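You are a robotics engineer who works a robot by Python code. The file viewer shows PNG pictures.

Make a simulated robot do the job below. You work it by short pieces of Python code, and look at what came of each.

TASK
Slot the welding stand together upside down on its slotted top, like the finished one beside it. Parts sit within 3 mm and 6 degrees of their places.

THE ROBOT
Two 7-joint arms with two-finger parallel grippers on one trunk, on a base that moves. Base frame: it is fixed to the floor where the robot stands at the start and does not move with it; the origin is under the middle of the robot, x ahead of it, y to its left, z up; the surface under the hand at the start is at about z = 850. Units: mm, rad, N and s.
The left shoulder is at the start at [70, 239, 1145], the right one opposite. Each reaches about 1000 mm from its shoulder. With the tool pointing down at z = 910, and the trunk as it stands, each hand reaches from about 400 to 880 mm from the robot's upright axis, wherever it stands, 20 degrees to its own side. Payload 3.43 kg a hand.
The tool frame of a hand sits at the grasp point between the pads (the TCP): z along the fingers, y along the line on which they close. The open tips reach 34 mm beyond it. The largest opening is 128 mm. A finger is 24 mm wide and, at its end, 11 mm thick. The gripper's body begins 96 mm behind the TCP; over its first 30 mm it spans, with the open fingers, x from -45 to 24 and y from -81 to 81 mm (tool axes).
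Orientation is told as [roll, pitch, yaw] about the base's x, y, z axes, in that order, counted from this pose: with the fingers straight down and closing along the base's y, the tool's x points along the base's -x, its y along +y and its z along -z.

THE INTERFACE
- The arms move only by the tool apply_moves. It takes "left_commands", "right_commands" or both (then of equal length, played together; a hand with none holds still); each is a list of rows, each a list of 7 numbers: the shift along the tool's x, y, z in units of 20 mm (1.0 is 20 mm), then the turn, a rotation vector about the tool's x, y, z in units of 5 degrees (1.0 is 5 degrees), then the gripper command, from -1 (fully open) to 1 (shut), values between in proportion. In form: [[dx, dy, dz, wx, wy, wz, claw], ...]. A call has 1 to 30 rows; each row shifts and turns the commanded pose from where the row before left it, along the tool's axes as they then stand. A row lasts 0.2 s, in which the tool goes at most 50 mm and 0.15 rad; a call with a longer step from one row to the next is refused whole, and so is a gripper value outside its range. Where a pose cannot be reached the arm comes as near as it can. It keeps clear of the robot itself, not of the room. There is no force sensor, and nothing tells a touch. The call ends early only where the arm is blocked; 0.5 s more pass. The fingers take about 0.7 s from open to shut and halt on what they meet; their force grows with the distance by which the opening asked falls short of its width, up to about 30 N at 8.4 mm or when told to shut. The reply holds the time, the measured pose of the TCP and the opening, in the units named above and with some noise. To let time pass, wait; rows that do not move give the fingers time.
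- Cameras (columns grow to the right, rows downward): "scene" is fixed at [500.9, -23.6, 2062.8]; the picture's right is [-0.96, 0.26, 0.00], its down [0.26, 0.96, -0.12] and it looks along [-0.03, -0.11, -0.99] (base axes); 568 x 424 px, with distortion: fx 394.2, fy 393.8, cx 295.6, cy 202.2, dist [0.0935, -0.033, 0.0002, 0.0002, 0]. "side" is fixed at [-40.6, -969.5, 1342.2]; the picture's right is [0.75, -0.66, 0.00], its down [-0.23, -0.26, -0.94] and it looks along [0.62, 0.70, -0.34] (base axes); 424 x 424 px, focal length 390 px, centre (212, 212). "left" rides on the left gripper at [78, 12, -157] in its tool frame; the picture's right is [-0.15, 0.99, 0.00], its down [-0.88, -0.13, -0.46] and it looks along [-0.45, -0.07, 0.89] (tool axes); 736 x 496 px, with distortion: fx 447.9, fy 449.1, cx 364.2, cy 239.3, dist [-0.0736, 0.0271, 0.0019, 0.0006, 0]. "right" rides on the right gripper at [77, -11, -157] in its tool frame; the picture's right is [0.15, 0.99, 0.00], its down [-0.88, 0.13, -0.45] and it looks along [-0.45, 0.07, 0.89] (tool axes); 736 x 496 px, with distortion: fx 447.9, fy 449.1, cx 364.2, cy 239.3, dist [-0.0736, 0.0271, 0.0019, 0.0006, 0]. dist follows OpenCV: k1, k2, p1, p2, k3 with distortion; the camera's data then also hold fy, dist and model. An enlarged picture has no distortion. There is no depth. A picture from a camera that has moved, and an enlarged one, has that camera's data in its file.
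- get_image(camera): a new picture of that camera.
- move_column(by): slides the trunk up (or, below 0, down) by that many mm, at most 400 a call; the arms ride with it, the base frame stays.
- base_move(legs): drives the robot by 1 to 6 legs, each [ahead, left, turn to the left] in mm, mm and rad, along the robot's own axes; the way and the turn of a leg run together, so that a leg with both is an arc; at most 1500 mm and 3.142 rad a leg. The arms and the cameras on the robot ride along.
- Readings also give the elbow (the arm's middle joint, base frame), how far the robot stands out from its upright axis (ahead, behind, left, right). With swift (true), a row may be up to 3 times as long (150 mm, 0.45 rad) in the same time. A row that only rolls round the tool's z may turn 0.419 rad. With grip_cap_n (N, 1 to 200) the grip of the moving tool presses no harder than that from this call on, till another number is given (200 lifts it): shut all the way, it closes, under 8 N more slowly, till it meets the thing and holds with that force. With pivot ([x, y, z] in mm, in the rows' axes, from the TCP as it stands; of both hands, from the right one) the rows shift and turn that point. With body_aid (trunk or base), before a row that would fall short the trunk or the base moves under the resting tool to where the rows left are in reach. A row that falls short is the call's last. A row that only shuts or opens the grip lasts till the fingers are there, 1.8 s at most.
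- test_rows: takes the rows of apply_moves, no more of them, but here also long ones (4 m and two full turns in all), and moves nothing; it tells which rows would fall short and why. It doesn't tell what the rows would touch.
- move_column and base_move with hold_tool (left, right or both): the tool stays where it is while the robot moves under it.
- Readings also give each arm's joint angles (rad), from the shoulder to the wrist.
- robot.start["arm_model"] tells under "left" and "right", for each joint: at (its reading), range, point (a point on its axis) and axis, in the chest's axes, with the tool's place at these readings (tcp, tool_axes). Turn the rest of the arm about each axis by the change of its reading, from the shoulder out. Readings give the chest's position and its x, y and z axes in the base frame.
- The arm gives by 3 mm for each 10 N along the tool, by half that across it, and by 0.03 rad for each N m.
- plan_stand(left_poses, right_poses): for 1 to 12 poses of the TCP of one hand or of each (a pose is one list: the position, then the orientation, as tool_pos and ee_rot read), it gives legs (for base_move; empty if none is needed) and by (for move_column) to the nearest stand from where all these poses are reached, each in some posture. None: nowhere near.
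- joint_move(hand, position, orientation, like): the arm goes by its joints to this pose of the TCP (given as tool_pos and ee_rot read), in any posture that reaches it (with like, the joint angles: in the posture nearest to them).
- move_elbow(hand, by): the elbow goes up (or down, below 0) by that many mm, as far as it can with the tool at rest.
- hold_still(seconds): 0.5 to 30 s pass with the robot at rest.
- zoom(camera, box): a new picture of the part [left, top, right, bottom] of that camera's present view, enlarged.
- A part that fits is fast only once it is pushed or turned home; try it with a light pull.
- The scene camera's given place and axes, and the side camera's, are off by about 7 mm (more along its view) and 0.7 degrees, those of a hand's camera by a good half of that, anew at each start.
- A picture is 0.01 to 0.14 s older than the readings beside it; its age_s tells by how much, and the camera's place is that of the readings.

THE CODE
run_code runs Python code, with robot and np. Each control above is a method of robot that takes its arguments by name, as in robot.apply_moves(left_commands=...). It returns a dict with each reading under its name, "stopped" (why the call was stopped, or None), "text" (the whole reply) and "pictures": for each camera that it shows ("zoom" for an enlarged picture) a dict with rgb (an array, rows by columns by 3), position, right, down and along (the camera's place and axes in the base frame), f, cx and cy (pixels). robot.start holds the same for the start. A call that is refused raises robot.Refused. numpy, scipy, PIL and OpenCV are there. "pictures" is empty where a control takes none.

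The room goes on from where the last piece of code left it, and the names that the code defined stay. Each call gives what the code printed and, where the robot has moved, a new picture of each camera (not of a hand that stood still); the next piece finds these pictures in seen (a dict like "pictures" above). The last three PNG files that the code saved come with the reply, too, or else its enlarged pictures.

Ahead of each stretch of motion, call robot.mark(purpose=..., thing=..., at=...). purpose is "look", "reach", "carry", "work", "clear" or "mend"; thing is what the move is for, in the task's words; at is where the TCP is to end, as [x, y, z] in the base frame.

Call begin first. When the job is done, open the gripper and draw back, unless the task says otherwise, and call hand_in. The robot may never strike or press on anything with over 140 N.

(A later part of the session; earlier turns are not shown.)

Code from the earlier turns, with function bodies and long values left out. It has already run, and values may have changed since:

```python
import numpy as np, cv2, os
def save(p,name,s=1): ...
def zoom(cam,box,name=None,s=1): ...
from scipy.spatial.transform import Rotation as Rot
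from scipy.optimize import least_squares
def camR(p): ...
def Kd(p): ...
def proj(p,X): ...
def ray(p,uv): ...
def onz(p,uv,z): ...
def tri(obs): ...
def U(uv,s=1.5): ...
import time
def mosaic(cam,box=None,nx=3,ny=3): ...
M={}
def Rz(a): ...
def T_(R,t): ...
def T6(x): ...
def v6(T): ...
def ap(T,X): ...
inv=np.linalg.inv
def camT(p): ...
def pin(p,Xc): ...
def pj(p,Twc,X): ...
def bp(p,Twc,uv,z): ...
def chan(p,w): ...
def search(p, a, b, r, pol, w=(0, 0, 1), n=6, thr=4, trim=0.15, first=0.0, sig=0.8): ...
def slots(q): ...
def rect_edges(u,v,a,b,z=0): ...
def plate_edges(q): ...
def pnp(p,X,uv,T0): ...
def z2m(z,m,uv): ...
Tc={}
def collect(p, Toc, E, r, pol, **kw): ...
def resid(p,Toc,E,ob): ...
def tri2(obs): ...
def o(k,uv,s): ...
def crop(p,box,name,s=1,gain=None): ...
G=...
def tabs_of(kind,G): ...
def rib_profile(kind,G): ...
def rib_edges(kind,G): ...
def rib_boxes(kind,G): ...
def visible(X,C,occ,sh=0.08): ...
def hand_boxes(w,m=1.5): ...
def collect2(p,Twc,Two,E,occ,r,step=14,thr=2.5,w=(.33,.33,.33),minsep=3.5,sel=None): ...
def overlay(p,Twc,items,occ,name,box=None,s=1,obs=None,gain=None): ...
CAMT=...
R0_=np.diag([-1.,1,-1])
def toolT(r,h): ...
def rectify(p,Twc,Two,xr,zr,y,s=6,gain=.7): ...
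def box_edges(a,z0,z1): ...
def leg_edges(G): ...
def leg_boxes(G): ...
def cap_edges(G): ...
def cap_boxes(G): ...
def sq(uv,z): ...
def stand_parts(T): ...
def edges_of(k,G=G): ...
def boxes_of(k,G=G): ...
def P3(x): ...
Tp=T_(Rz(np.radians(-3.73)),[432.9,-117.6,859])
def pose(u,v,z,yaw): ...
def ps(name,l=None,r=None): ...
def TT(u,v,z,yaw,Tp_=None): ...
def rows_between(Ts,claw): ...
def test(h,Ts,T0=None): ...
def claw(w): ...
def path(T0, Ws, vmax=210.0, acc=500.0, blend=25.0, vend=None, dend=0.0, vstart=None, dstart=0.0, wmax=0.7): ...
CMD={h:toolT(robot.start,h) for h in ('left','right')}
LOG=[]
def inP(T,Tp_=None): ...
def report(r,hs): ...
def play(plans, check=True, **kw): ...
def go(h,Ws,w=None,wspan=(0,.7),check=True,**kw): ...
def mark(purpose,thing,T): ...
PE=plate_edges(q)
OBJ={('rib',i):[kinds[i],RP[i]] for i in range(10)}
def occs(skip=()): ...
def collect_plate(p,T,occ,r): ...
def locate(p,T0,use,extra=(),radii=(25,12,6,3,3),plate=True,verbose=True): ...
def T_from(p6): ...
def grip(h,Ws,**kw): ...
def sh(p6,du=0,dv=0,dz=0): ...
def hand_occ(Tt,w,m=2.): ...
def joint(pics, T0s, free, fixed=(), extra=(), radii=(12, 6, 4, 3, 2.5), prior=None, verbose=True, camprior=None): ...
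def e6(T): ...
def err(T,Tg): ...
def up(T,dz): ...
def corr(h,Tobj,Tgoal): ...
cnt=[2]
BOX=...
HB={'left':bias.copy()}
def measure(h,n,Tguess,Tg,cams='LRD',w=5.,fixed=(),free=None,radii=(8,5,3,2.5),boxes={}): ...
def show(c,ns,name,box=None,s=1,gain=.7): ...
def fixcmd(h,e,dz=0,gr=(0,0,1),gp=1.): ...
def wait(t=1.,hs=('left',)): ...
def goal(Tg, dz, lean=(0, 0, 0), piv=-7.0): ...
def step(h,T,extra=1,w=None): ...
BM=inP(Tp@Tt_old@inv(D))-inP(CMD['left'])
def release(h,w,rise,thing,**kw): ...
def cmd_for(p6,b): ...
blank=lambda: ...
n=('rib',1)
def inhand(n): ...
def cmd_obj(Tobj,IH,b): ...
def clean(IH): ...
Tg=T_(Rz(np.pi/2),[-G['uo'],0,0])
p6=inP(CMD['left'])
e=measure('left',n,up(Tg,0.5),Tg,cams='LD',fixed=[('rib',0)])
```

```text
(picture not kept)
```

```python
r=release('left',20,51,'second long rib',vmax=150,acc=400)
e=measure('left',n,Tg,Tg,w=20.,cams='LD',fixed=[('rib',0)])
OBJ['rib',2][1]=T_(Rz(np.pi/2),[258.07,50.05,1.9])
if abs(e[4])<1.5 and abs(e[2])<1:
    c=OBJ['rib',2][1][:3,3]; Wg=cmd_for([c[0],c[1],52,0,0,90],BM+[0.1,0,-.5,0,0,0]); mark('reach','third long rib',Wg)
    g0=inP(Wg); r=grip('left',[sh(inP(CMD['left']),30,5,12),sh(g0,0,0,66),Wg],blend=[25,18],vend=90,dend=25)
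    n=('rib',2); T_r=OBJ[n][1].copy()
    e=measure('left',n,None,T_r,cams='LD',fixed=[('rib',3)],boxes={'L':('left',[100,0,736,400],3,2),'D':('side',[140,190,250,280],2,2)})
blank()
```

```text
left t 26.7 cmd [-102.49   -1.18  100.69    0.     -0.11   90.13] meas-cmd [-0.6   0.67  1.21 -0.06 -0.12  0.06] w 20.0 stopped None
  L18 plate 143 0.09 obj 158 0.26;  D18 plate 146 0.17 obj 112 0.18;
bias [ 1.84  0.18 -0.44 -0.13 -0.06 -0.16] in tool [  -0.5    -0.02  100.23 -179.87   -0.15  179.97]
err [-0.41 -0.19  0.02  0.02  0.   -0.01]
left t 30.1 cmd [256.67  49.64  54.     0.     0.02  90.13] meas-cmd [-1.55  1.46  1.3   0.29 -0.19  0.12] w 4.7 stopped None
  L19 plate 42 0.13 obj 124 0.28;  D19 plate 83 0.08 obj 130 0.23;
bias [ 1.63  0.29 -1.71  0.06 -0.23 -0.18] in tool [   0.25   -0.05   50.25 -179.98   -0.22  179.96]
err [ 0.23 -0.18  0.13 -0.01  0.08 -0.02]
at 30 s; pictures: scene, left, side, a.png
```

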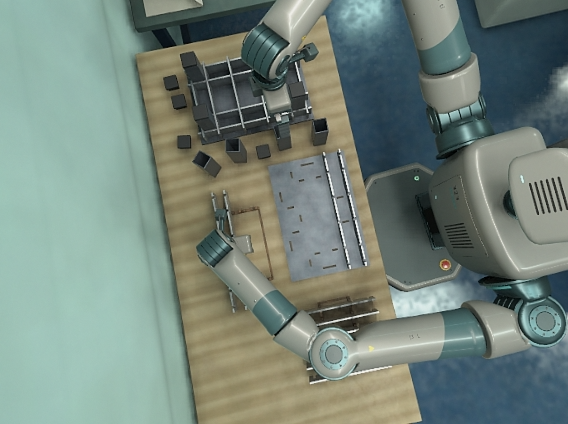

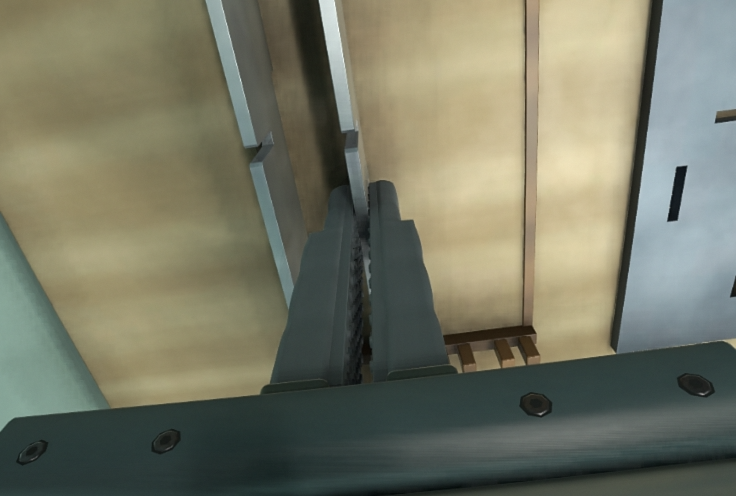

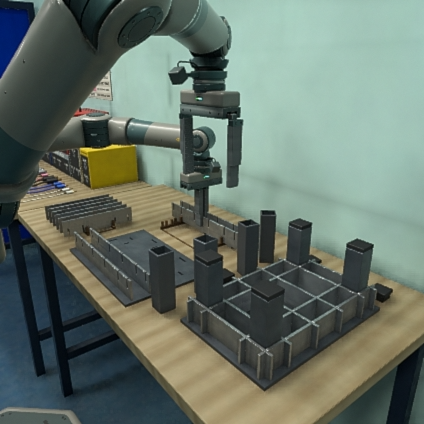

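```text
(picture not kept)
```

```python
IH=inhand(n); BM=np.array([1.65,0.6,-1.8,0.02,-0.12,-0.12])
Tg=T_(Rz(np.pi/2),[G['ui'],0,0]); Wh=cmd_obj(up(Tg,8.6),clean(IH),BM); print(inP(Wh))
g0=inP(CMD['left']); h0=inP(Wh)
mark('carry','third long rib',sh(h0,0,0,-9))
r=go('left',[sh(g0,0,0,52),sh(h0,0,0,38),Wh],blend=[24,20],vstart=70,dstart=15,vend=45,dend=8)
BOX['L']=('left',[100,0,736,400],3,2)
e=measure('left',n,up(Tg,8.6),Tg,cams='LRD',fixed=[('rib',0),('rib',1)]); blank()
```

```text
[52.04 -0.54 60.65 -0.02 -0.1  90.12]
left t 32.6 cmd [52.04 -0.54 60.65 -0.02 -0.1  90.12] meas-cmd [-0.29  3.11  0.55  0.19 -0.07  0.13] w 5.0 stopped None
  L20 plate 67 0.15 obj 119 0.32;  R20 plate 175 0.15 obj 165 0.15;  D20 plate 68 0.22 obj 104 0.18;
bias [ 1.86  1.66 -1.61  0.15 -0.18 -0.18] in tool [   0.22   -0.03   50.06 -179.97   -0.19 -179.98]
err [ 0.12  1.14  8.98  0.09  0.16 -0.08]
at 33 s; pictures: scene, left, side, a.png
```

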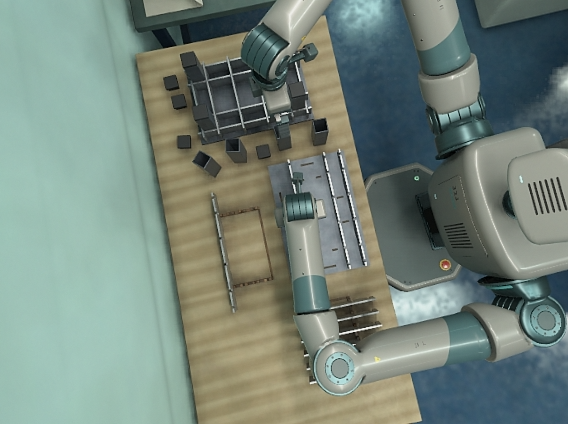

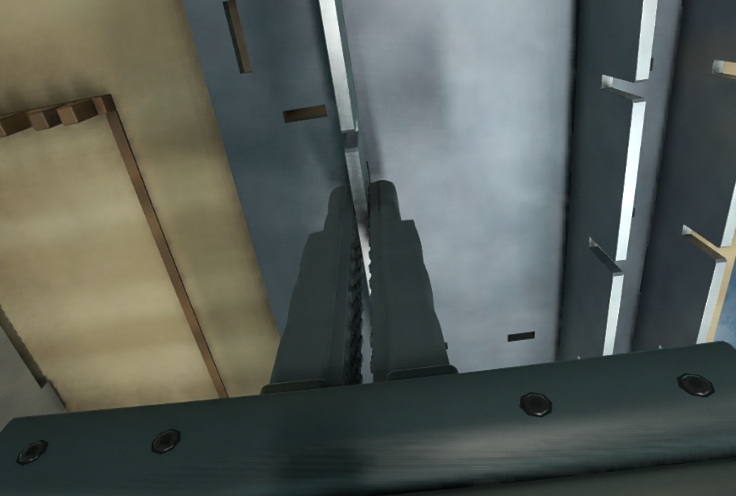

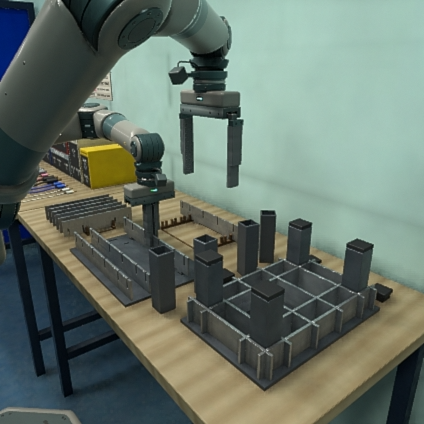

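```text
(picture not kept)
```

```python
p6=inP(CMD['left'])
r=play({'left':([T_from(p6+[-0.1,-0.85,-0.7,0,0,0]),T_from(p6+[-0.1,-0.85,-2.2,0,0,0]),T_from(p6+[-0.1,-0.85,-4.5,0,0,0])],1.)})
e=measure('left',n,up(Tg,5.3),Tg,cams='LRD',fixed=[('rib',0),('rib',1)]); blank()
```

```text
left t 33.5 cmd [51.94 -1.39 56.15 -0.02 -0.1  90.12] meas-cmd [ 0.02  2.17  0.05  0.19 -0.19  0.13] w 5.0 stopped None
  L21 plate 54 0.14 obj 121 0.31;  R21 plate 177 0.15 obj 165 0.14;  D21 plate 53 0.26 obj 97 0.19;
bias [ 2.32  0.88 -2.15  0.13 -0.23 -0.13] in tool [   0.36    0.     49.71 -179.97   -0.2  -179.99]
err [ 0.47 -0.58  4.29  0.13  0.14 -0.02]
at 34 s; pictures: scene, left, side, a.png
```

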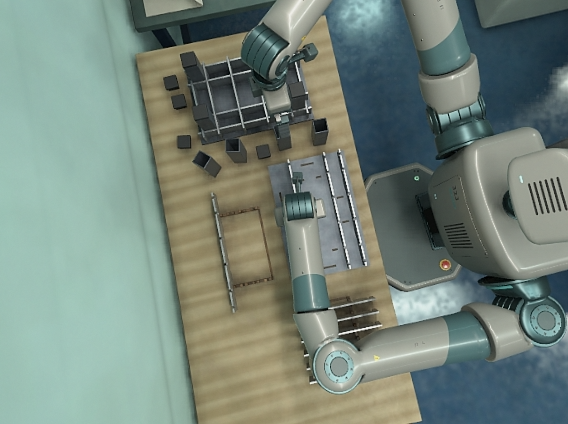

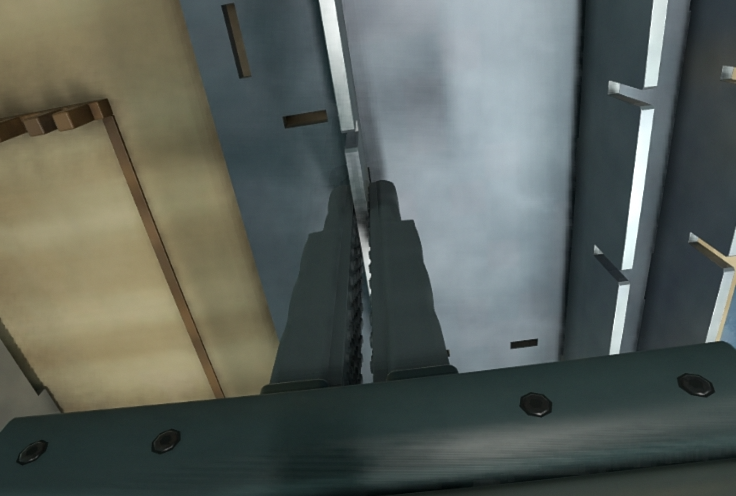

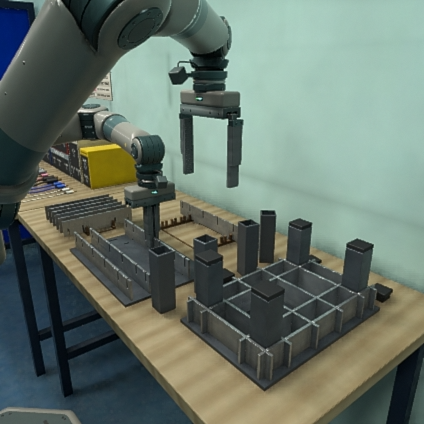

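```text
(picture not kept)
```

```python
p6=inP(CMD['left'])
r=go('left',[T_from(p6+[-0.15,0.3,-6,0,0,0])],vmax=20,acc=100)
e=measure('left',n,up(Tg,0.3),Tg,cams='LRD',fixed=[('rib',0),('rib',1)])
if abs(e[2])<0.5:
    r=release('left',20,51,'third long rib',vmax=150,acc=400)
    e=measure('left',n,Tg,Tg,w=20.,cams='LRD',fixed=[('rib',0),('rib',1)])
    if abs(e[4])<1.5 and abs(e[2])<1:
        c=OBJ['rib',3][1][:3,3]; Wg=cmd_for([c[0],c[1],52,0,0,90],[1.6,0.3,-1.8,0.02,-0.15,-0.15]); mark('reach','fourth long rib',Wg)
        g0=inP(Wg); r=grip('left',[sh(inP(CMD['left']),30,5,12),sh(g0,0,0,66),Wg],blend=[25,18],vend=90,dend=25)
        n=('rib',3); T_r=OBJ[n][1].copy()
        Tt=inv(Tp)@T_from(inP(CMD['left'])+[1.6,0.3,-1.8,0.02,-0.15,-0.15])
        M['L0x']=None; del M['L0x']
        z_=zoom('side',[160,190,250,275]); save(z_,'a.png',1.5)
```

```text
left t 34.3 cmd [51.79 -1.09 50.15 -0.02 -0.1  90.12] meas-cmd [-1.43  1.87  1.85  0.19 -0.07  0.13] w 5.0 stopped None
  L22 plate 54 0.14 obj 106 0.53;  R22 plate 178 0.15 obj 142 0.17;  D22 plate 52 0.26 obj 81 0.21;
bias [ 2.04  0.73 -0.2   0.13 -0.09 -0.18] in tool [   0.2    -0.17   49.92  179.87   -0.1  -180.  ]
err [ 0.22 -0.39  0.03  0.09 -0.02 -0.06]
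left t 36.0 cmd [ 51.79  -1.09 101.15  -0.02  -0.1   90.12] meas-cmd [ 0.18  1.77  0.15  0.19 -0.07  0.13] w 20.0 stopped None
  L23 plate 82 0.17 obj 114 0.32;  R23 plate 231 0.18 obj 150 0.23;  D23 plate 52 0.26 obj 82 0.25;
bias [ 2.91 -0.09 -2.8   0.18 -0.08 -0.17] in tool [  -0.52    0.6    98.62  179.77   -0.14 -180.  ]
err [ 0.13 -0.34 -0.27  0.05 -0.07 -0.05]
left t 39.4 cmd [292.48  49.71  53.8   -0.02   0.15  90.15] meas-cmd [-0.59  1.48  1.6   0.19 -0.15 -0.02] w 5.1 stopped None
at 39 s; pictures: scene, left, side, a.png
```

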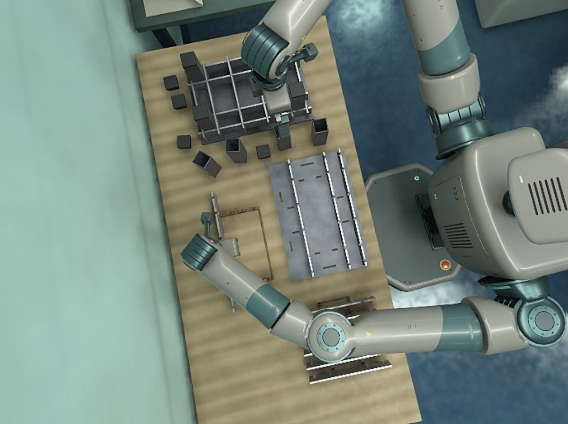

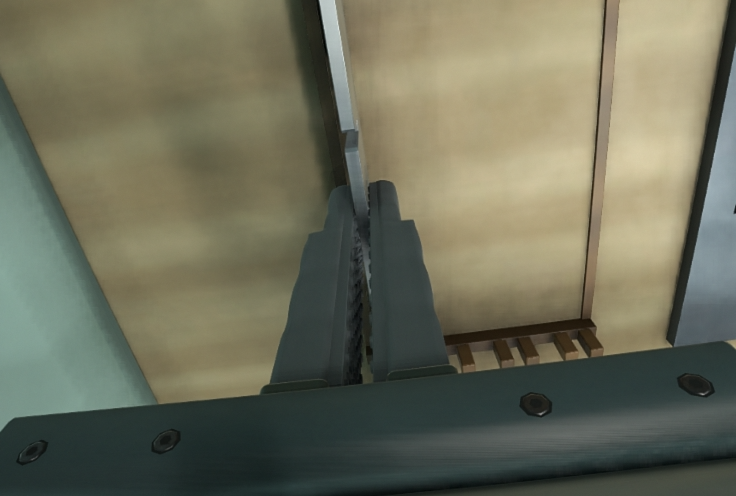

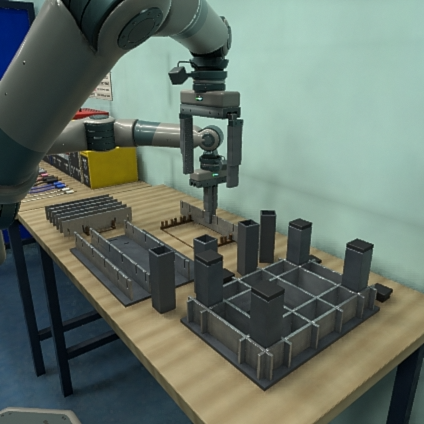

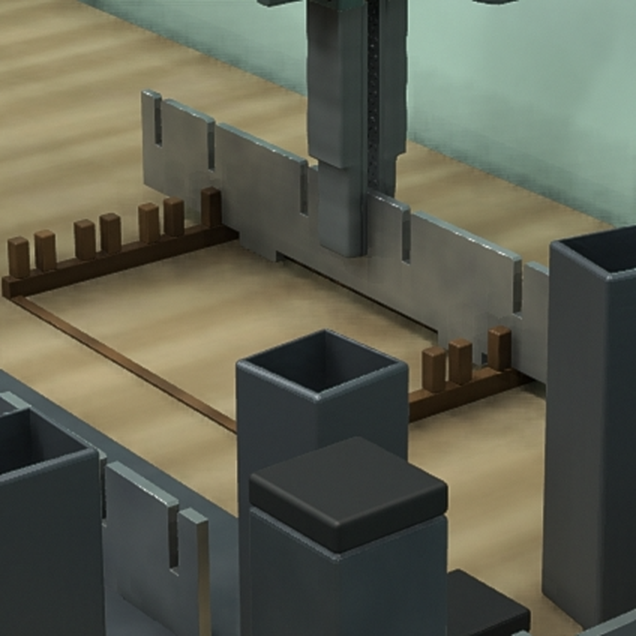

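```python
OBJ['rib',2][1]=T_(Rz(np.pi/2-.0008),[G['ui']+0.13,-0.34,0])
IH=T_(Rot.from_euler('xyz',[180,-0.06,180],degrees=True).as_matrix(),[0.2,0,50.1]); BM=np.array([2.0,1.2,-1.8,0.1,-0.15,-0.15])
Tg=T_(Rz(np.pi/2),[G['uo'],0,0]); Wh=cmd_obj(up(Tg,8.6),IH,BM); print(inP(Wh))
g0=inP(CMD['left']); h0=inP(Wh)
mark('carry','fourth long rib',sh(h0,0,0,-9))
r=go('left',[sh(g0,0,0,52),sh(h0,0,0,40),Wh],blend=[24,20],vstart=70,dstart=15,vend=45,dend=8)
HB['left']=BM.copy(); FX=[('rib',i) for i in range(3)]
e=measure('left',n,up(Tg,8.6),Tg,cams='LRD',fixed=FX); blank()
```

```text
[97.99 -1.05 60.5  -0.1   0.09 90.15]
left t 42.4 cmd [97.99 -1.05 60.5  -0.1   0.09 90.15] meas-cmd [-1.82  1.61  1.6  -0.01 -0.2  -0.02] w 5.1 stopped None
  L24 plate 24 0.91 obj 106 0.25;  R24 plate 218 0.29 obj 130 0.13;  D24 plate 46 0.19 obj 66 0.26;
bias [ 1.51  0.02 -0.59 -0.33  0.   -0.2 ] in tool [  -0.32    0.03   51.5  -179.81    0.24  179.96]
err [-0.13 -0.8   8.41  0.15 -0.24 -0.01]
at 42 s; pictures: scene, left, side, a.png
```

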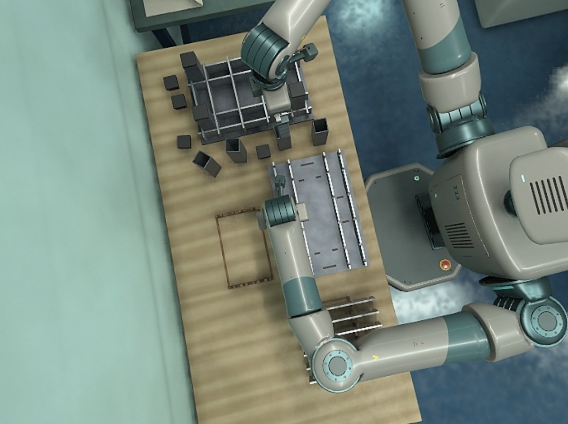

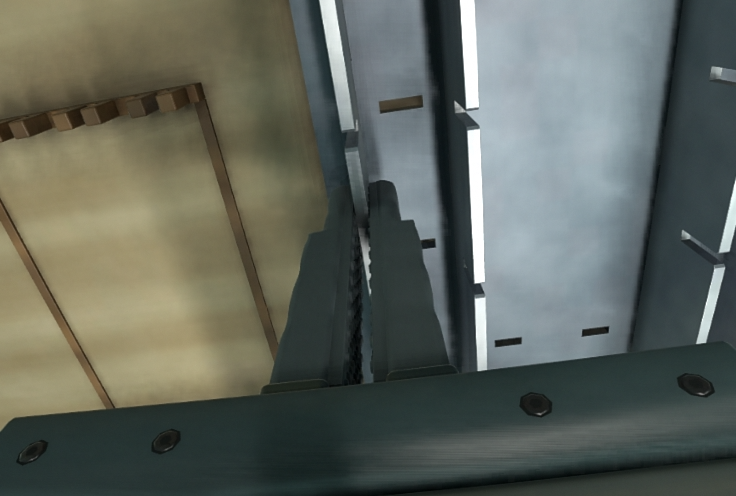

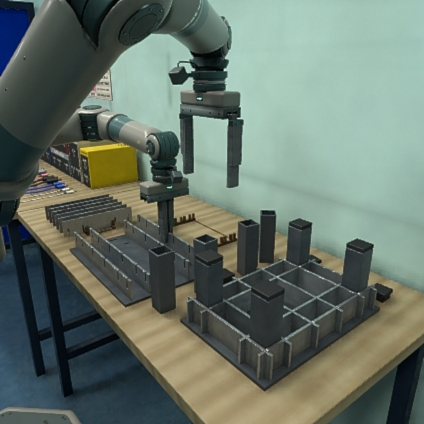

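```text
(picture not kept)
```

```python
PRI={}
def seated(n,Tg): PRI[n]=(Tg.copy(),np.r_[.3,.3,.01,2e-4,1e-4,.002])
def joint(pics,T0s,free,fixed=(),extra=(),radii=(12,6,4,3,2.5),prior=None,verbose=True):
    free=list(free)+[n for n in fixed if n in PRI]; fixed=[n for n in fixed if n not in PRI]
    T0s={k:T0s[k].copy() for k in pics}; Ts=dict(T0s); P0={n:OBJ[n][1].copy() for n in free}; names=list(free)+list(fixed); Es={n:edges_of(OBJ[n][0]) for n in names}
    for r_ in radii:
        occ=occs()+list(extra); fs=max(.5,r_/5)
        obp={k:collect_plate(M[k],Ts[k],occ,r_) for k in pics}
        obs={(k,n):collect2(M[k],Ts[k],OBJ[n][1],Es[n],occ,r_) for k in pics for n in names}; obs={k:v for k,v in obs.items() if len(v)}
        nf=len(free); rob=lambda a:np.sign(a)*fs*np.sqrt(np.log1p((a/fs)**2))
        def unpack(x): return {**{n:OBJ[n][1] for n in fixed},**{n:OBJ[n][1]@T6(x[6*i:6*i+6]) for i,n in enumerate(free)}},{k:Ts[k]@T6(x[6*(nf+j):6*(nf+j)+6]) for j,k in enumerate(pics)}
        def f(x):
            O,C=unpack(x); R=[2*rob(resid(M[k],C[k],PE,obp[k])) for k in pics if len(obp[k])]+[rob(resid(M[k],inv(O[n])@C[k],Es[n],ob)) for (k,n),ob in obs.items()]
            for n in free:
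                if n in PRI: R.append(v6(inv(PRI[n][0])@O[n])/PRI[n][1])
                else: R.append(v6(inv(P0[n])@O[n])/(np.r_[20,20,20,.05,.05,.05] if prior is None else prior))
            for k in pics:
                sg=np.r_[.05,.05,.05,1e-4,1e-4,1e-4] if M[k]['cam'] in('scene','side') else np.r_[20,20,20,.05,.05,.05]
                R.append(v6(inv(T0s[k])@C[k])/sg)
            return np.concatenate(R)
        s=least_squares(f,np.zeros(6*(nf+len(pics))),x_scale=np.tile([1,1,1,.004,.004,.004],nf+len(pics)),max_nfev=8)
        O,C=unpack(s.x); Ts=C
        for n in free: OBJ[n][1]=O[n]
    if verbose:
        for k in pics:
            n=free[0]; a=resid(M[k],inv(OBJ[n][1])@Ts[k],Es[n],obs[k,n]) if (k,n) in obs else np.zeros(1)
            b=resid(M[k],Ts[k],PE,obp[k]) if len(obp[k]) else np.zeros(1)
            print(' ',k,'plate',len(b),np.median(np.abs(b)).round(2),'obj',len(a),np.median(np.abs(a)).round(2),end=';')
        print()
    Tc.update(Ts); return s
GOAL={('rib',i):T_(Rz(np.pi/2),[u,0,0]) for i,u in enumerate([-G['ui'],-G['uo'],G['ui'],G['uo']])}
for k in FX: seated(k,GOAL[k])
t=time.time(); e=measure('left',n,None,Tg,cams='LRDS',fixed=FX); print(time.time()-t)
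for k in FX: print(k,err(OBJ[k][1],GOAL[k]))
for c in 'DS': print(c,v6(inv(Tc[c+'0'])@Tc[c+str(cnt[0])])*[1,1,1,1000,1000,1000])
blank()
```

```text
L25 plate 24 0.23 obj 116 0.33;  R25 plate 211 0.07 obj 128 0.09;  D25 plate 46 0.21 obj 68 0.16;  S25 plate 209 0.07 obj 10 0.38;
bias [ 1.27 -0.08 -0.74 -0.31 -0.1  -0.2 ] in tool [  -0.12    0.01   51.11 -179.86    0.09  179.98]
err [-0.37 -1.01  8.65  0.1  -0.27 -0.03]
42.55172801017761
('rib', 0) [-0.29 -0.21 -0.   -0.    0.    0.06]
('rib', 1) [-0.4  -0.11 -0.    0.   -0.    0.01]
('rib', 2) [-0.04 -0.48  0.    0.   -0.   -0.06]
D [ 0. -0. -0. -0.  0.  0.]
S [ 0.   -0.   -0.    0.01  0.01  0.03]
at 42 s; pictures: a.png
```

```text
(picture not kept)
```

```python
p6=inP(CMD['left']); d=np.array([0.3,0.7,0,0,0,0])
r=play({'left':([T_from(p6+d+[0,0,z,0,0,0]) for z in (-0.6,-2.0,-4.3)],1.)})
e=measure('left',n,up(Tg,5.),Tg,cams='LRD',fixed=FX); blank()
```

```text
left t 43.4 cmd [98.29 -0.35 56.2  -0.1   0.09 90.15] meas-cmd [-1.54  1.15  1.4  -0.01 -0.2  -0.02] w 5.1 stopped None
  L26 plate 24 0.17 obj 108 0.41;  R26 plate 212 0.06 obj 137 0.13;  D26 plate 46 0.22 obj 69 0.16;
bias [ 1.04 -0.23 -1.12 -0.3  -0.14 -0.18] in tool [   0.04    0.03   50.55 -179.88    0.08 -179.99]
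err [-0.34 -0.58  4.53  0.13 -0.28 -0.04]
at 43 s; pictures: scene, left, side, a.png
```

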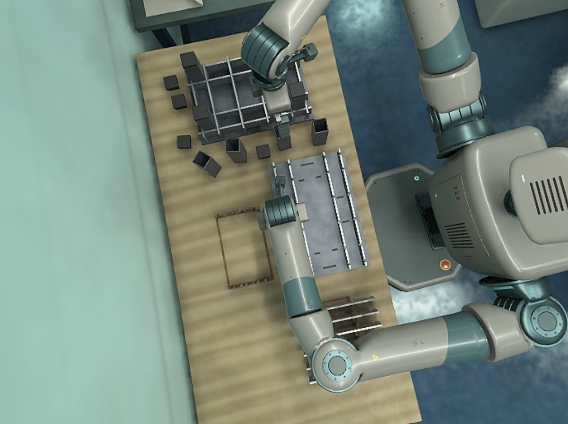

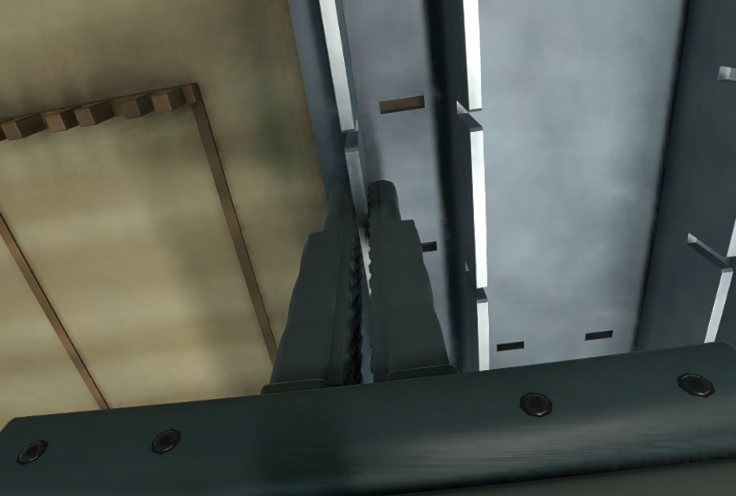

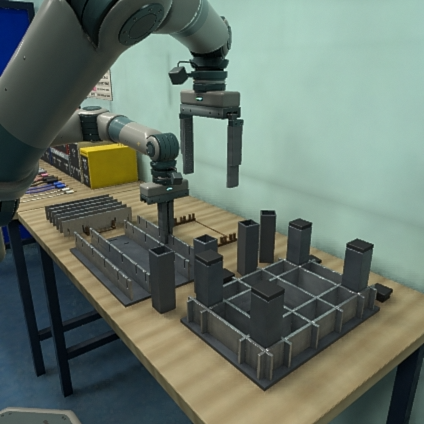

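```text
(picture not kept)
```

```python
p6=inP(CMD['left'])
r=go('left',[T_from(p6+[0.3,0.45,-6.2,0,0,0])],vmax=20,acc=100)
e=measure('left',n,up(Tg,0.3),Tg,cams='LRD',fixed=FX)
if abs(e[2])<0.5:
    r=release('left',20,51,'fourth long rib',vmax=150,acc=400)
    seated(n,Tg); e=measure('left',n,Tg,Tg,w=20.,cams='LRDS',fixed=FX)
    FX=[('rib',i) for i in range(4)]
    for k in FX: print(k,err(OBJ[k][1],GOAL[k]))
    show('R',FX,'a.png',s=.7)
```

```text
left t 44.3 cmd [98.59  0.1  50.   -0.1   0.09 90.15] meas-cmd [-2.24  0.77  3.2  -0.07 -0.15 -0.02] w 5.1 stopped None
  L27 plate 24 0.14 obj 95 0.45;  R27 plate 209 0.06 obj 109 0.11;  D27 plate 46 0.21 obj 66 0.18;
bias [ 0.84 -0.3   0.34 -0.24  0.02 -0.18] in tool [  -0.05   -0.04   50.54 -179.98    0.16  179.99]
err [-0.23 -0.24 -0.19  0.05 -0.32 -0.03]
left t 46.0 cmd [ 98.59   0.1  101.    -0.1    0.09  90.15] meas-cmd [-0.82  0.46  0.6   0.1  -0.15 -0.02] w 19.6 stopped None
  L28 plate 54 0.08 obj 157 0.21;  R28 plate 224 0.06 obj 156 0.25;  D28 plate 46 0.2 obj 79 0.16;  S28 plate 209 0.07 obj 17 1.73;
bias [ 1.26 -0.14 -1.92 -0.08  0.03 -0.18] in tool [   0.07    0.49   99.08 -179.82    0.12 -180.  ]
err [-0.31 -0.31 -0.    0.   -0.01 -0.04]
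('rib', 0) [-0.3  -0.19  0.    0.    0.    0.06]
('rib', 1) [-0.4  -0.14 -0.    0.   -0.    0.  ]
('rib', 2) [-0.01 -0.45 -0.    0.   -0.01 -0.06]
('rib', 3) [-0.31 -0.31 -0.    0.   -0.01 -0.04]
at 46 s; pictures: scene, left, side, a.png
```

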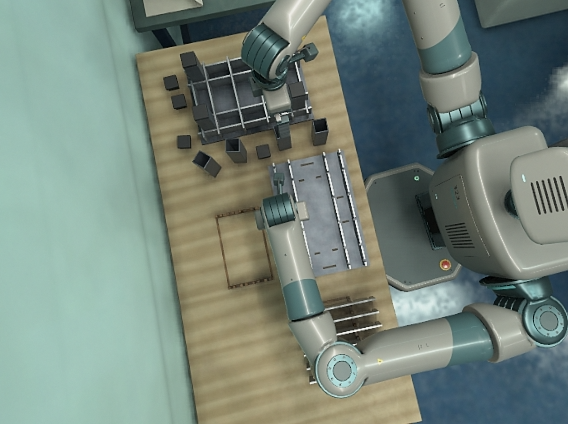

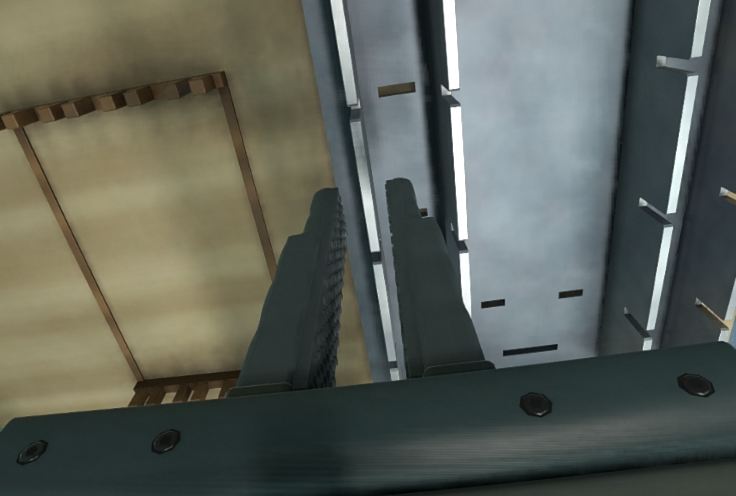

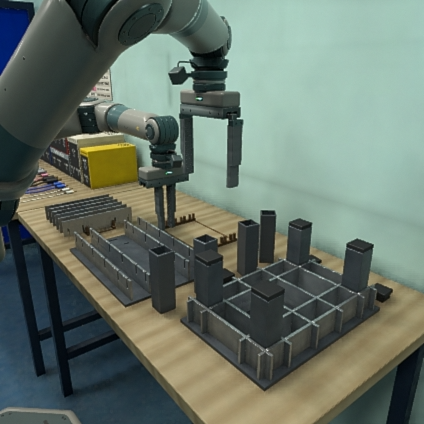

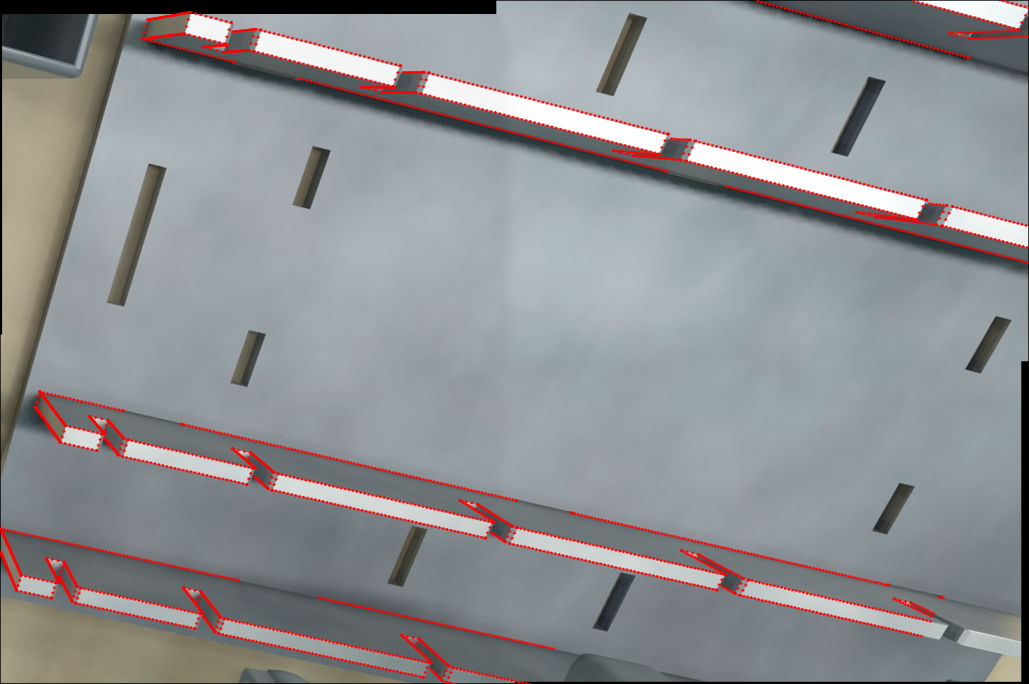

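```python
C0=toolT(robot.start,'left'); C0[:3,:3]=R0_
b0=inP(Tp@Tc['L0']@inv(CAMT['left']))-inP(C0); print('start bias',b0)
n=('rib',4); c=OBJ[n][1][:3,3]; print(c)
BM=np.array([0.5,0.,-1.5,0,0,-0.15])
Wg=cmd_for([c[0],c[1],52,0,0,0],BM); g0=inP(Wg); mark('reach','first short rib',Wg)
Wa=sh(g0,0,0,66); Wa=T_from(inP(Wa)+[0,0,0,0,0,4])
r=go('left',[T_from(inP(CMD['left'])+[-8,25,14,0,0,-8]),Wa,sh(g0,0,0,46)],blend=[25,18])
HB['left']=BM.copy()
RK=[('rib',i) for i in range(4,10)]
e=measure('left',n,None,OBJ[n][1].copy(),cams='L',w=20.,fixed=FX+RK[1:],boxes={'L':('left',[0,0,736,400],3,2)},free=[FX[0]])
show('L',FX+RK,'a.png',s=.6)
```

```text
start bias [ 2.02 -0.04 -2.48 -0.03  0.04 -0.12]
[  9.94 269.99   2.02]
left t 50.0 cmd [  9.44 269.99  99.5    0.     0.     0.15] meas-cmd [0.17 2.31 0.9  0.   0.   0.08] w 19.6 stopped None
  L29 plate 78 0.07 obj 95 0.43;
bias [ 1.53  1.44 -1.92 -0.08  0.02 -0.05] in tool [   0.99   -1.31   95.56 -179.88   -0.08 -179.92]
err [0. 0. 0. 0. 0. 0.]
at 50 s; pictures: scene, left, side, a.png
```

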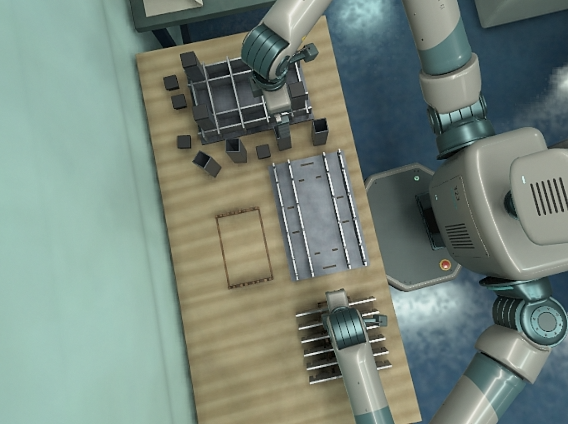

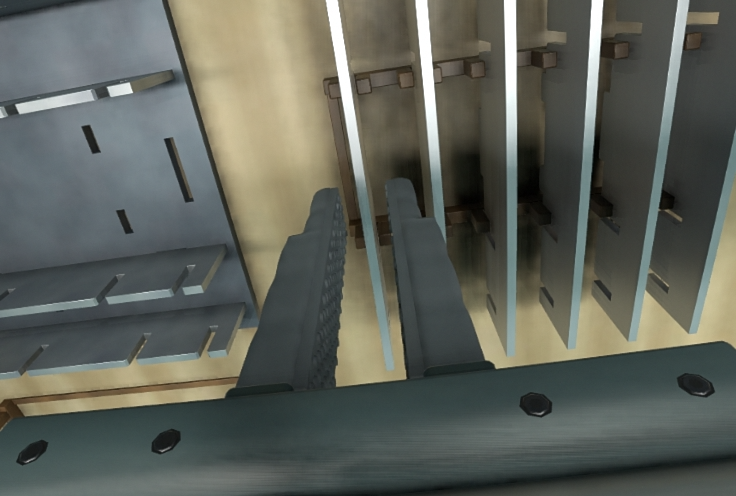

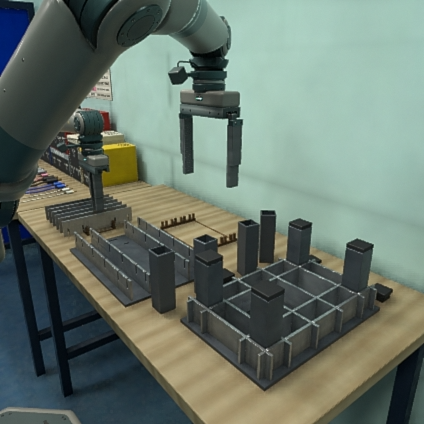

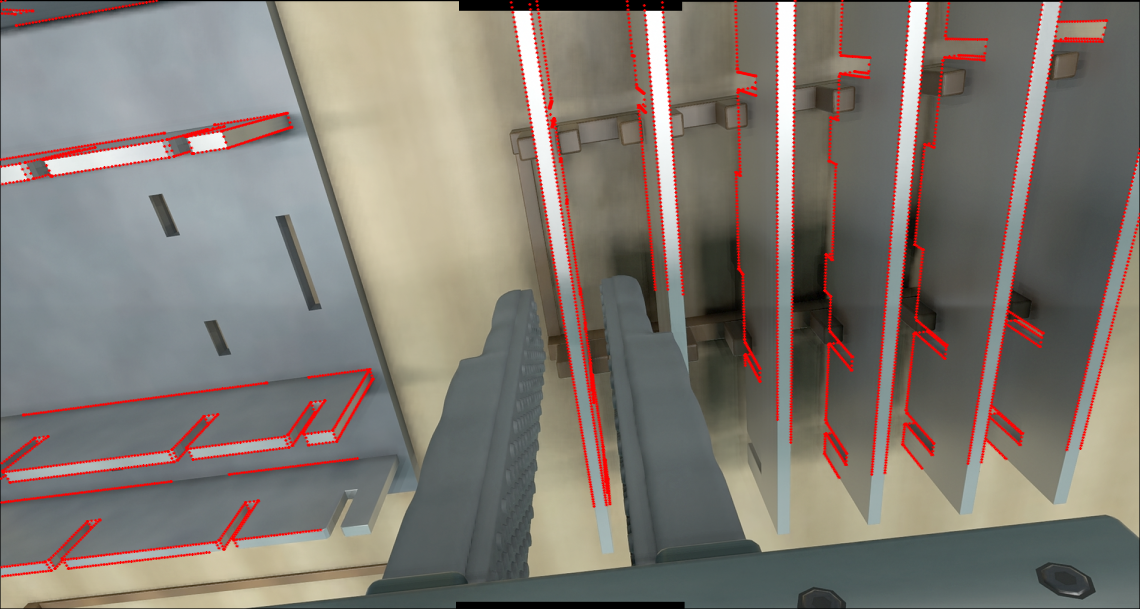

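```python
def hand_occ(Tt,w,m=2.):
    h=w/2
    B=np.array([[-12-m,h,-100,12+m,h+12+m,34+m],[-12-m,-h-12-m,-100,12+m,-h,34+m],[-13-m,h,-100,13+m,h+19+m,3],[-13-m,-h-19-m,-100,13+m,-h,3],[-14-m,h,-100,14+m,h+22+m,-45],[-14-m,-h-22-m,-100,14+m,-h,-45],[-28,-84,-150,22,84,-95],[-50,-50,-290,40,50,-150]],float)
    return (Tt,B)
BS=np.array([1.5,1.2,-1.9,-0.05,0.02,-0.08]); HB['left']=BS.copy()
r=grip('left',[cmd_for([c[0],c[1],52,0,0,0],BS)],vmax=120,acc=300)
T_r=OBJ[n][1].copy()
BR={'L':('left',[0,0,736,400],3,2),'D':('side',[35,175,150,260],2,2)}
e=measure('left',n,None,T_r,cams='LD',fixed=FX+RK[1:],boxes=BR); blank()
```

```text
left t 51.7 cmd [  8.44 268.79  53.9    0.05  -0.02   0.08] meas-cmd [-3.4  -0.19  1.    0.06  0.02  0.15] w 4.9 stopped None
  L30 plate 72 0.1 obj 56 0.27;  D30 plate 44 0.17 obj 107 0.21;
bias [ 0.37  0.95 -1.71 -0.08  0.01  0.  ] in tool [  -1.16   -0.02   50.14 -179.72    0.   -179.98]
err [ 0.04 -0.29  0.03  0.21 -0.12  0.04]
at 52 s; pictures: scene, left, side, a.png
```

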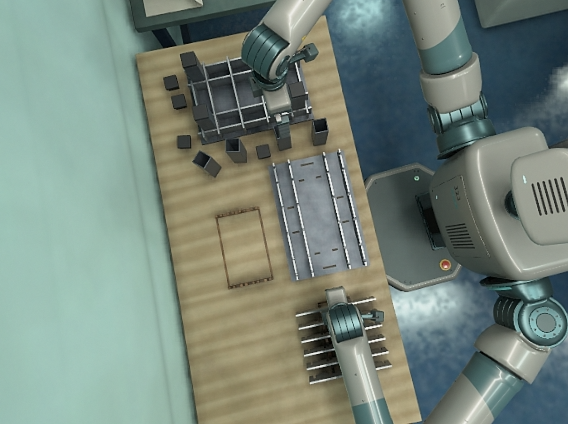

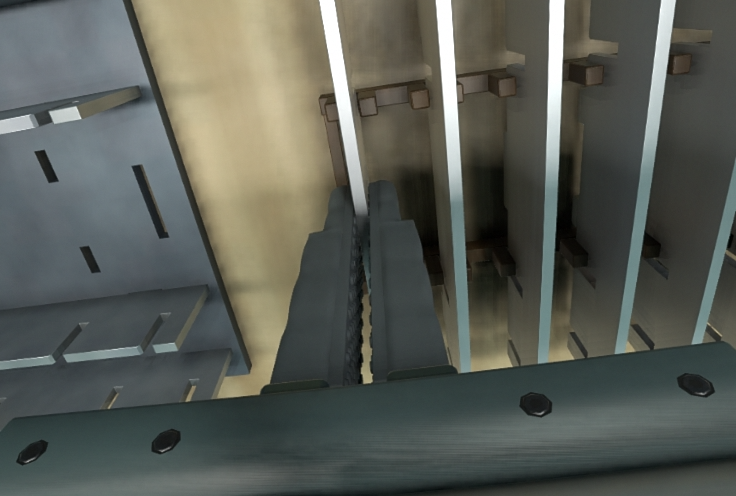

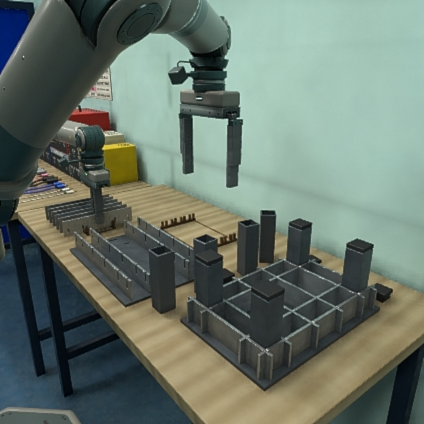

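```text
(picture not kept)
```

```python
for i,v in zip(range(4,10),[G['v2'],G['v3'],G['v1'],-G['v2'],-G['v1'],-G['v3']]): GOAL['rib',i]=T_(np.eye(3),[0,v,0])
OFF=np.array([-0.15,-0.2,0])
def aim(n,z): return T_(GOAL[n][:3,:3],GOAL[n][:3,3]+OFF+[0,0,z])
IH=clean(inhand(n)); BS=np.array([1.1,0.9,-1.8,-0.05,0.0,-0.08]); Tg=GOAL[n]
Wh=cmd_obj(aim(n,53),IH,BS); print(inP(Wh))
g0=inP(CMD['left']); h0=inP(Wh)
mark('carry','first short rib',sh(h0,0,0,-53))
r=go('left',[sh(g0,0,0,72),sh(h0,0,0,20),Wh],blend=[36,15],vstart=70,dstart=15,vend=60,dend=5)
HB['left']=BS.copy(); BOX['L']=('left',[0,0,736,400],3,2); BOX['D']=('side',[60,185,200,310],2,2)
e=measure('left',n,aim(n,53),Tg,cams='LRD',fixed=FX); show('D',[n],'a.png',s=1)
```

```text
[ -2.41 112.59 104.94   0.05   0.     0.08]
left t 54.0 cmd [ -2.41 112.59 104.94   0.05   0.     0.08] meas-cmd [-1.71  1.29  1.26 -0.05 -0.    0.15] w 4.9 stopped None
  L31 plate 134 0.1 obj 66 0.17;  R31 plate 224 0.06 obj 26 0.15;  D31 plate 40 0.21 obj 87 0.29;
bias [-0.18  0.93 -1.16 -0.08  0.01  0.04] in tool [  -1.23    0.02   50.08 -179.75   -0.02  180.  ]
err [-1.36 -0.18 53.7   0.23  0.03  0.12]
at 54 s; pictures: scene, left, side, a.png
```

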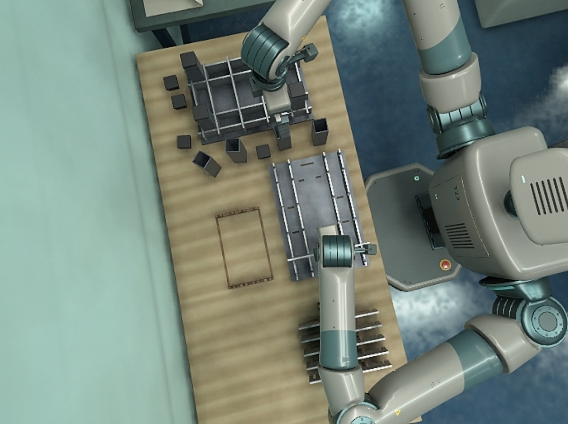

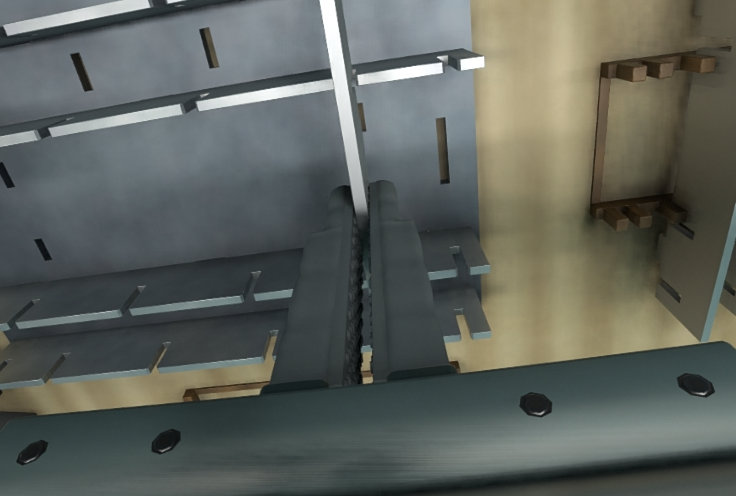

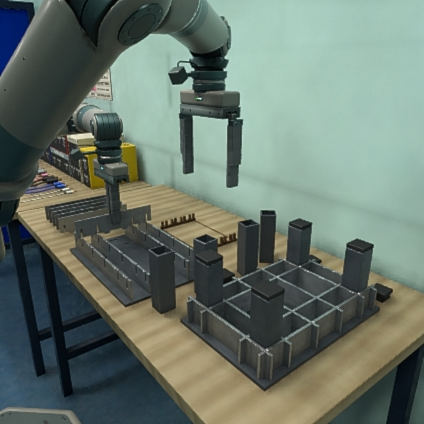

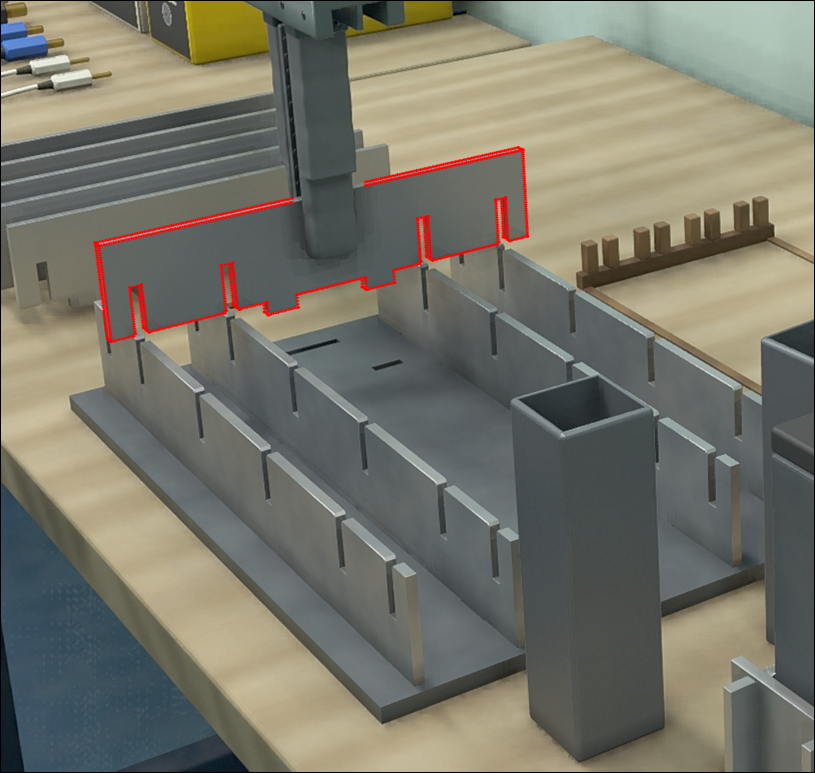

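```python
p6=inP(CMD['left']); d=np.array([1.15,0,0,-0.1,0,-0.08])
r=go('left',[T_from(p6+d+[0,0,-2,0,0,0]),T_from(p6+d+[0,0,-26,0,0,0])],vmax=45,acc=120,blend=1)
e=measure('left',n,aim(n,27.5),Tg,cams='LRD',fixed=FX); blank()
```

```text
left t 55.4 cmd [ -1.26 112.59  78.94  -0.05   0.    -0.  ] meas-cmd [-1.5   0.47  0.86  0.16  0.06  0.23] w 4.9 stopped None
  L32 plate 106 0.09 obj 63 0.12;  R32 plate 220 0.06 obj 26 0.14;  D32 plate 35 0.21 obj 72 0.27;
bias [ 0.16 -0.21 -1.41  0.07  0.04  0.08] in tool [  -1.13    0.03   50.1  -179.74   -0.14  179.98]
err [-0.01 -1.27 27.43  0.28  0.18  0.1 ]
at 55 s; pictures: scene, left, side, a.png
```

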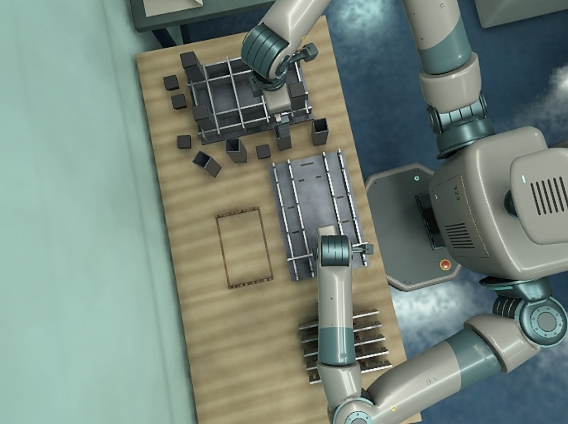

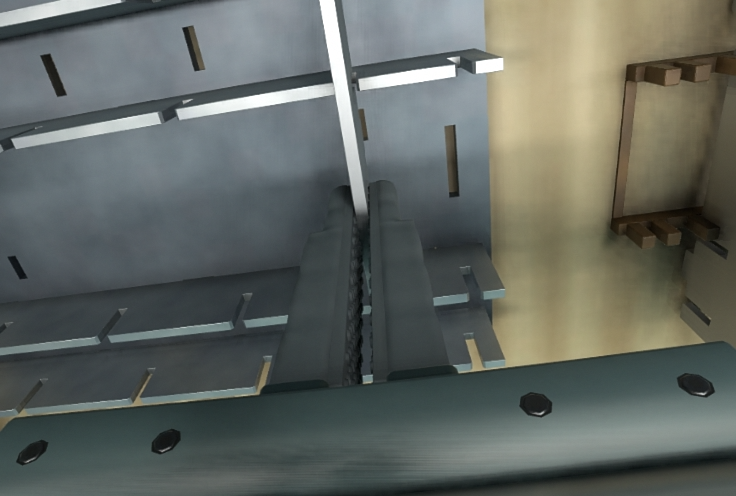

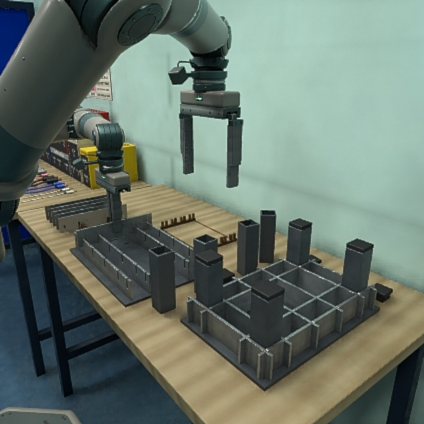

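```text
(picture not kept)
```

```python
p6=inP(CMD['left']); d=np.array([-0.1,0.95,0,0,0,0])
r=play({'left':([T_from(p6+d+[0,0,z,0,0,0]) for z in (-0.6,-2.5,-5.,-7.5)],1.)})
e=measure('left',n,aim(n,20.5),Tg,cams='LRD',fixed=FX); blank()
```

```text
left t 56.6 cmd [ -1.36 113.54  71.44  -0.05   0.    -0.  ] meas-cmd [-1.59  0.82  0.76  0.16  0.46  0.18] w 4.9 stopped None
  L33 plate 102 0.08 obj 64 0.1;  R33 plate 221 0.09 obj 31 0.14;  D33 plate 30 0.12 obj 65 0.25;
bias [ 0.65  0.1  -1.66  0.07  0.28  0.06] in tool [  -1.6     0.02   50.18 -179.74   -0.14  179.99]
err [ 0.64 -0.02 19.6   0.28  0.43  0.07]
at 57 s; pictures: scene, left, side, a.png
```

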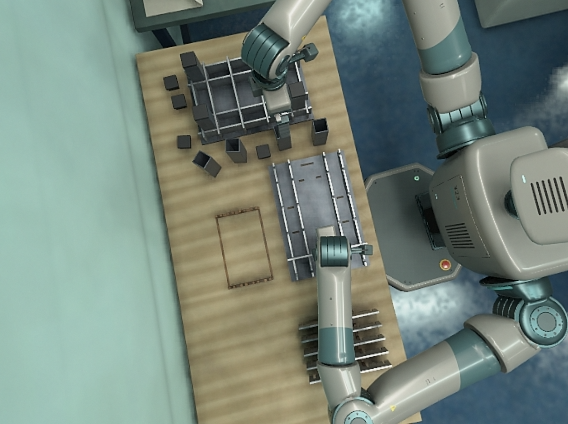

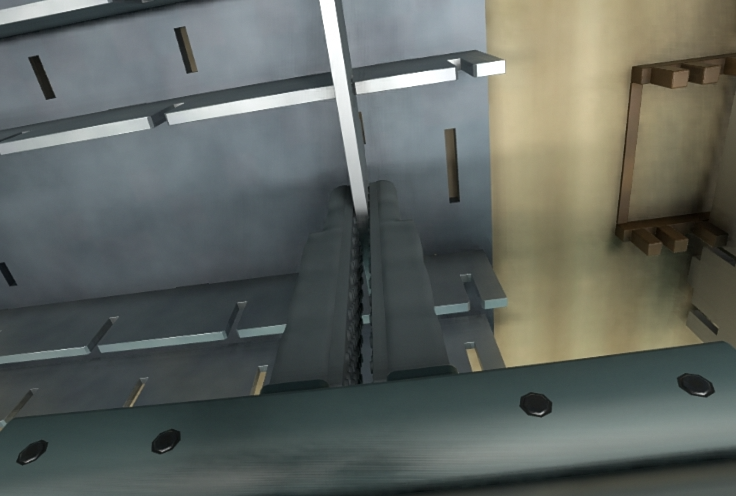

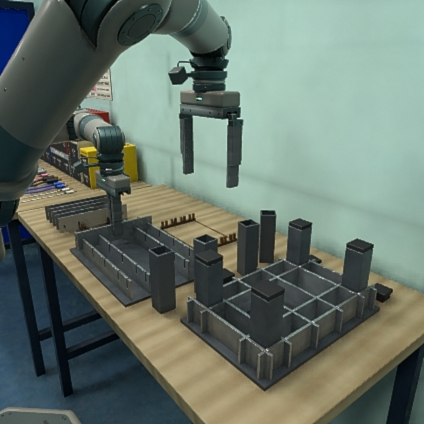

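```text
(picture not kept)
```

```python
p6=inP(CMD['left']); d=np.array([-0.25,0,0,0,-0.1,0])
r=go('left',[T_from(p6+d+[0,0,-21.3,0,0,0])],vmax=35,acc=120,vend=18,dend=9)
e=measure('left',n,aim(n,1),Tg,cams='LRD',fixed=FX); show('D',[n],'a.png',s=1)
```

```text
left t 58.0 cmd [ -1.61 113.54  50.14  -0.05  -0.1   -0.  ] meas-cmd [-2.75 -0.48  2.96  0.11  0.1   0.18] w 4.6 stopped None
  L34 plate 77 0.15 obj 56 0.13;  R34 plate 177 0.06 obj 33 0.07;  D34 plate 1 0.0 obj 50 0.2;
bias [0.75 0.22 0.11 0.05 0.06 0.07] in tool [  -0.98    0.03   50.26 -179.71   -0.08 -179.99]
err [ 0.15  0.1  -0.01  0.28  0.04  0.05]
at 58 s; pictures: scene, left, side, a.png
```

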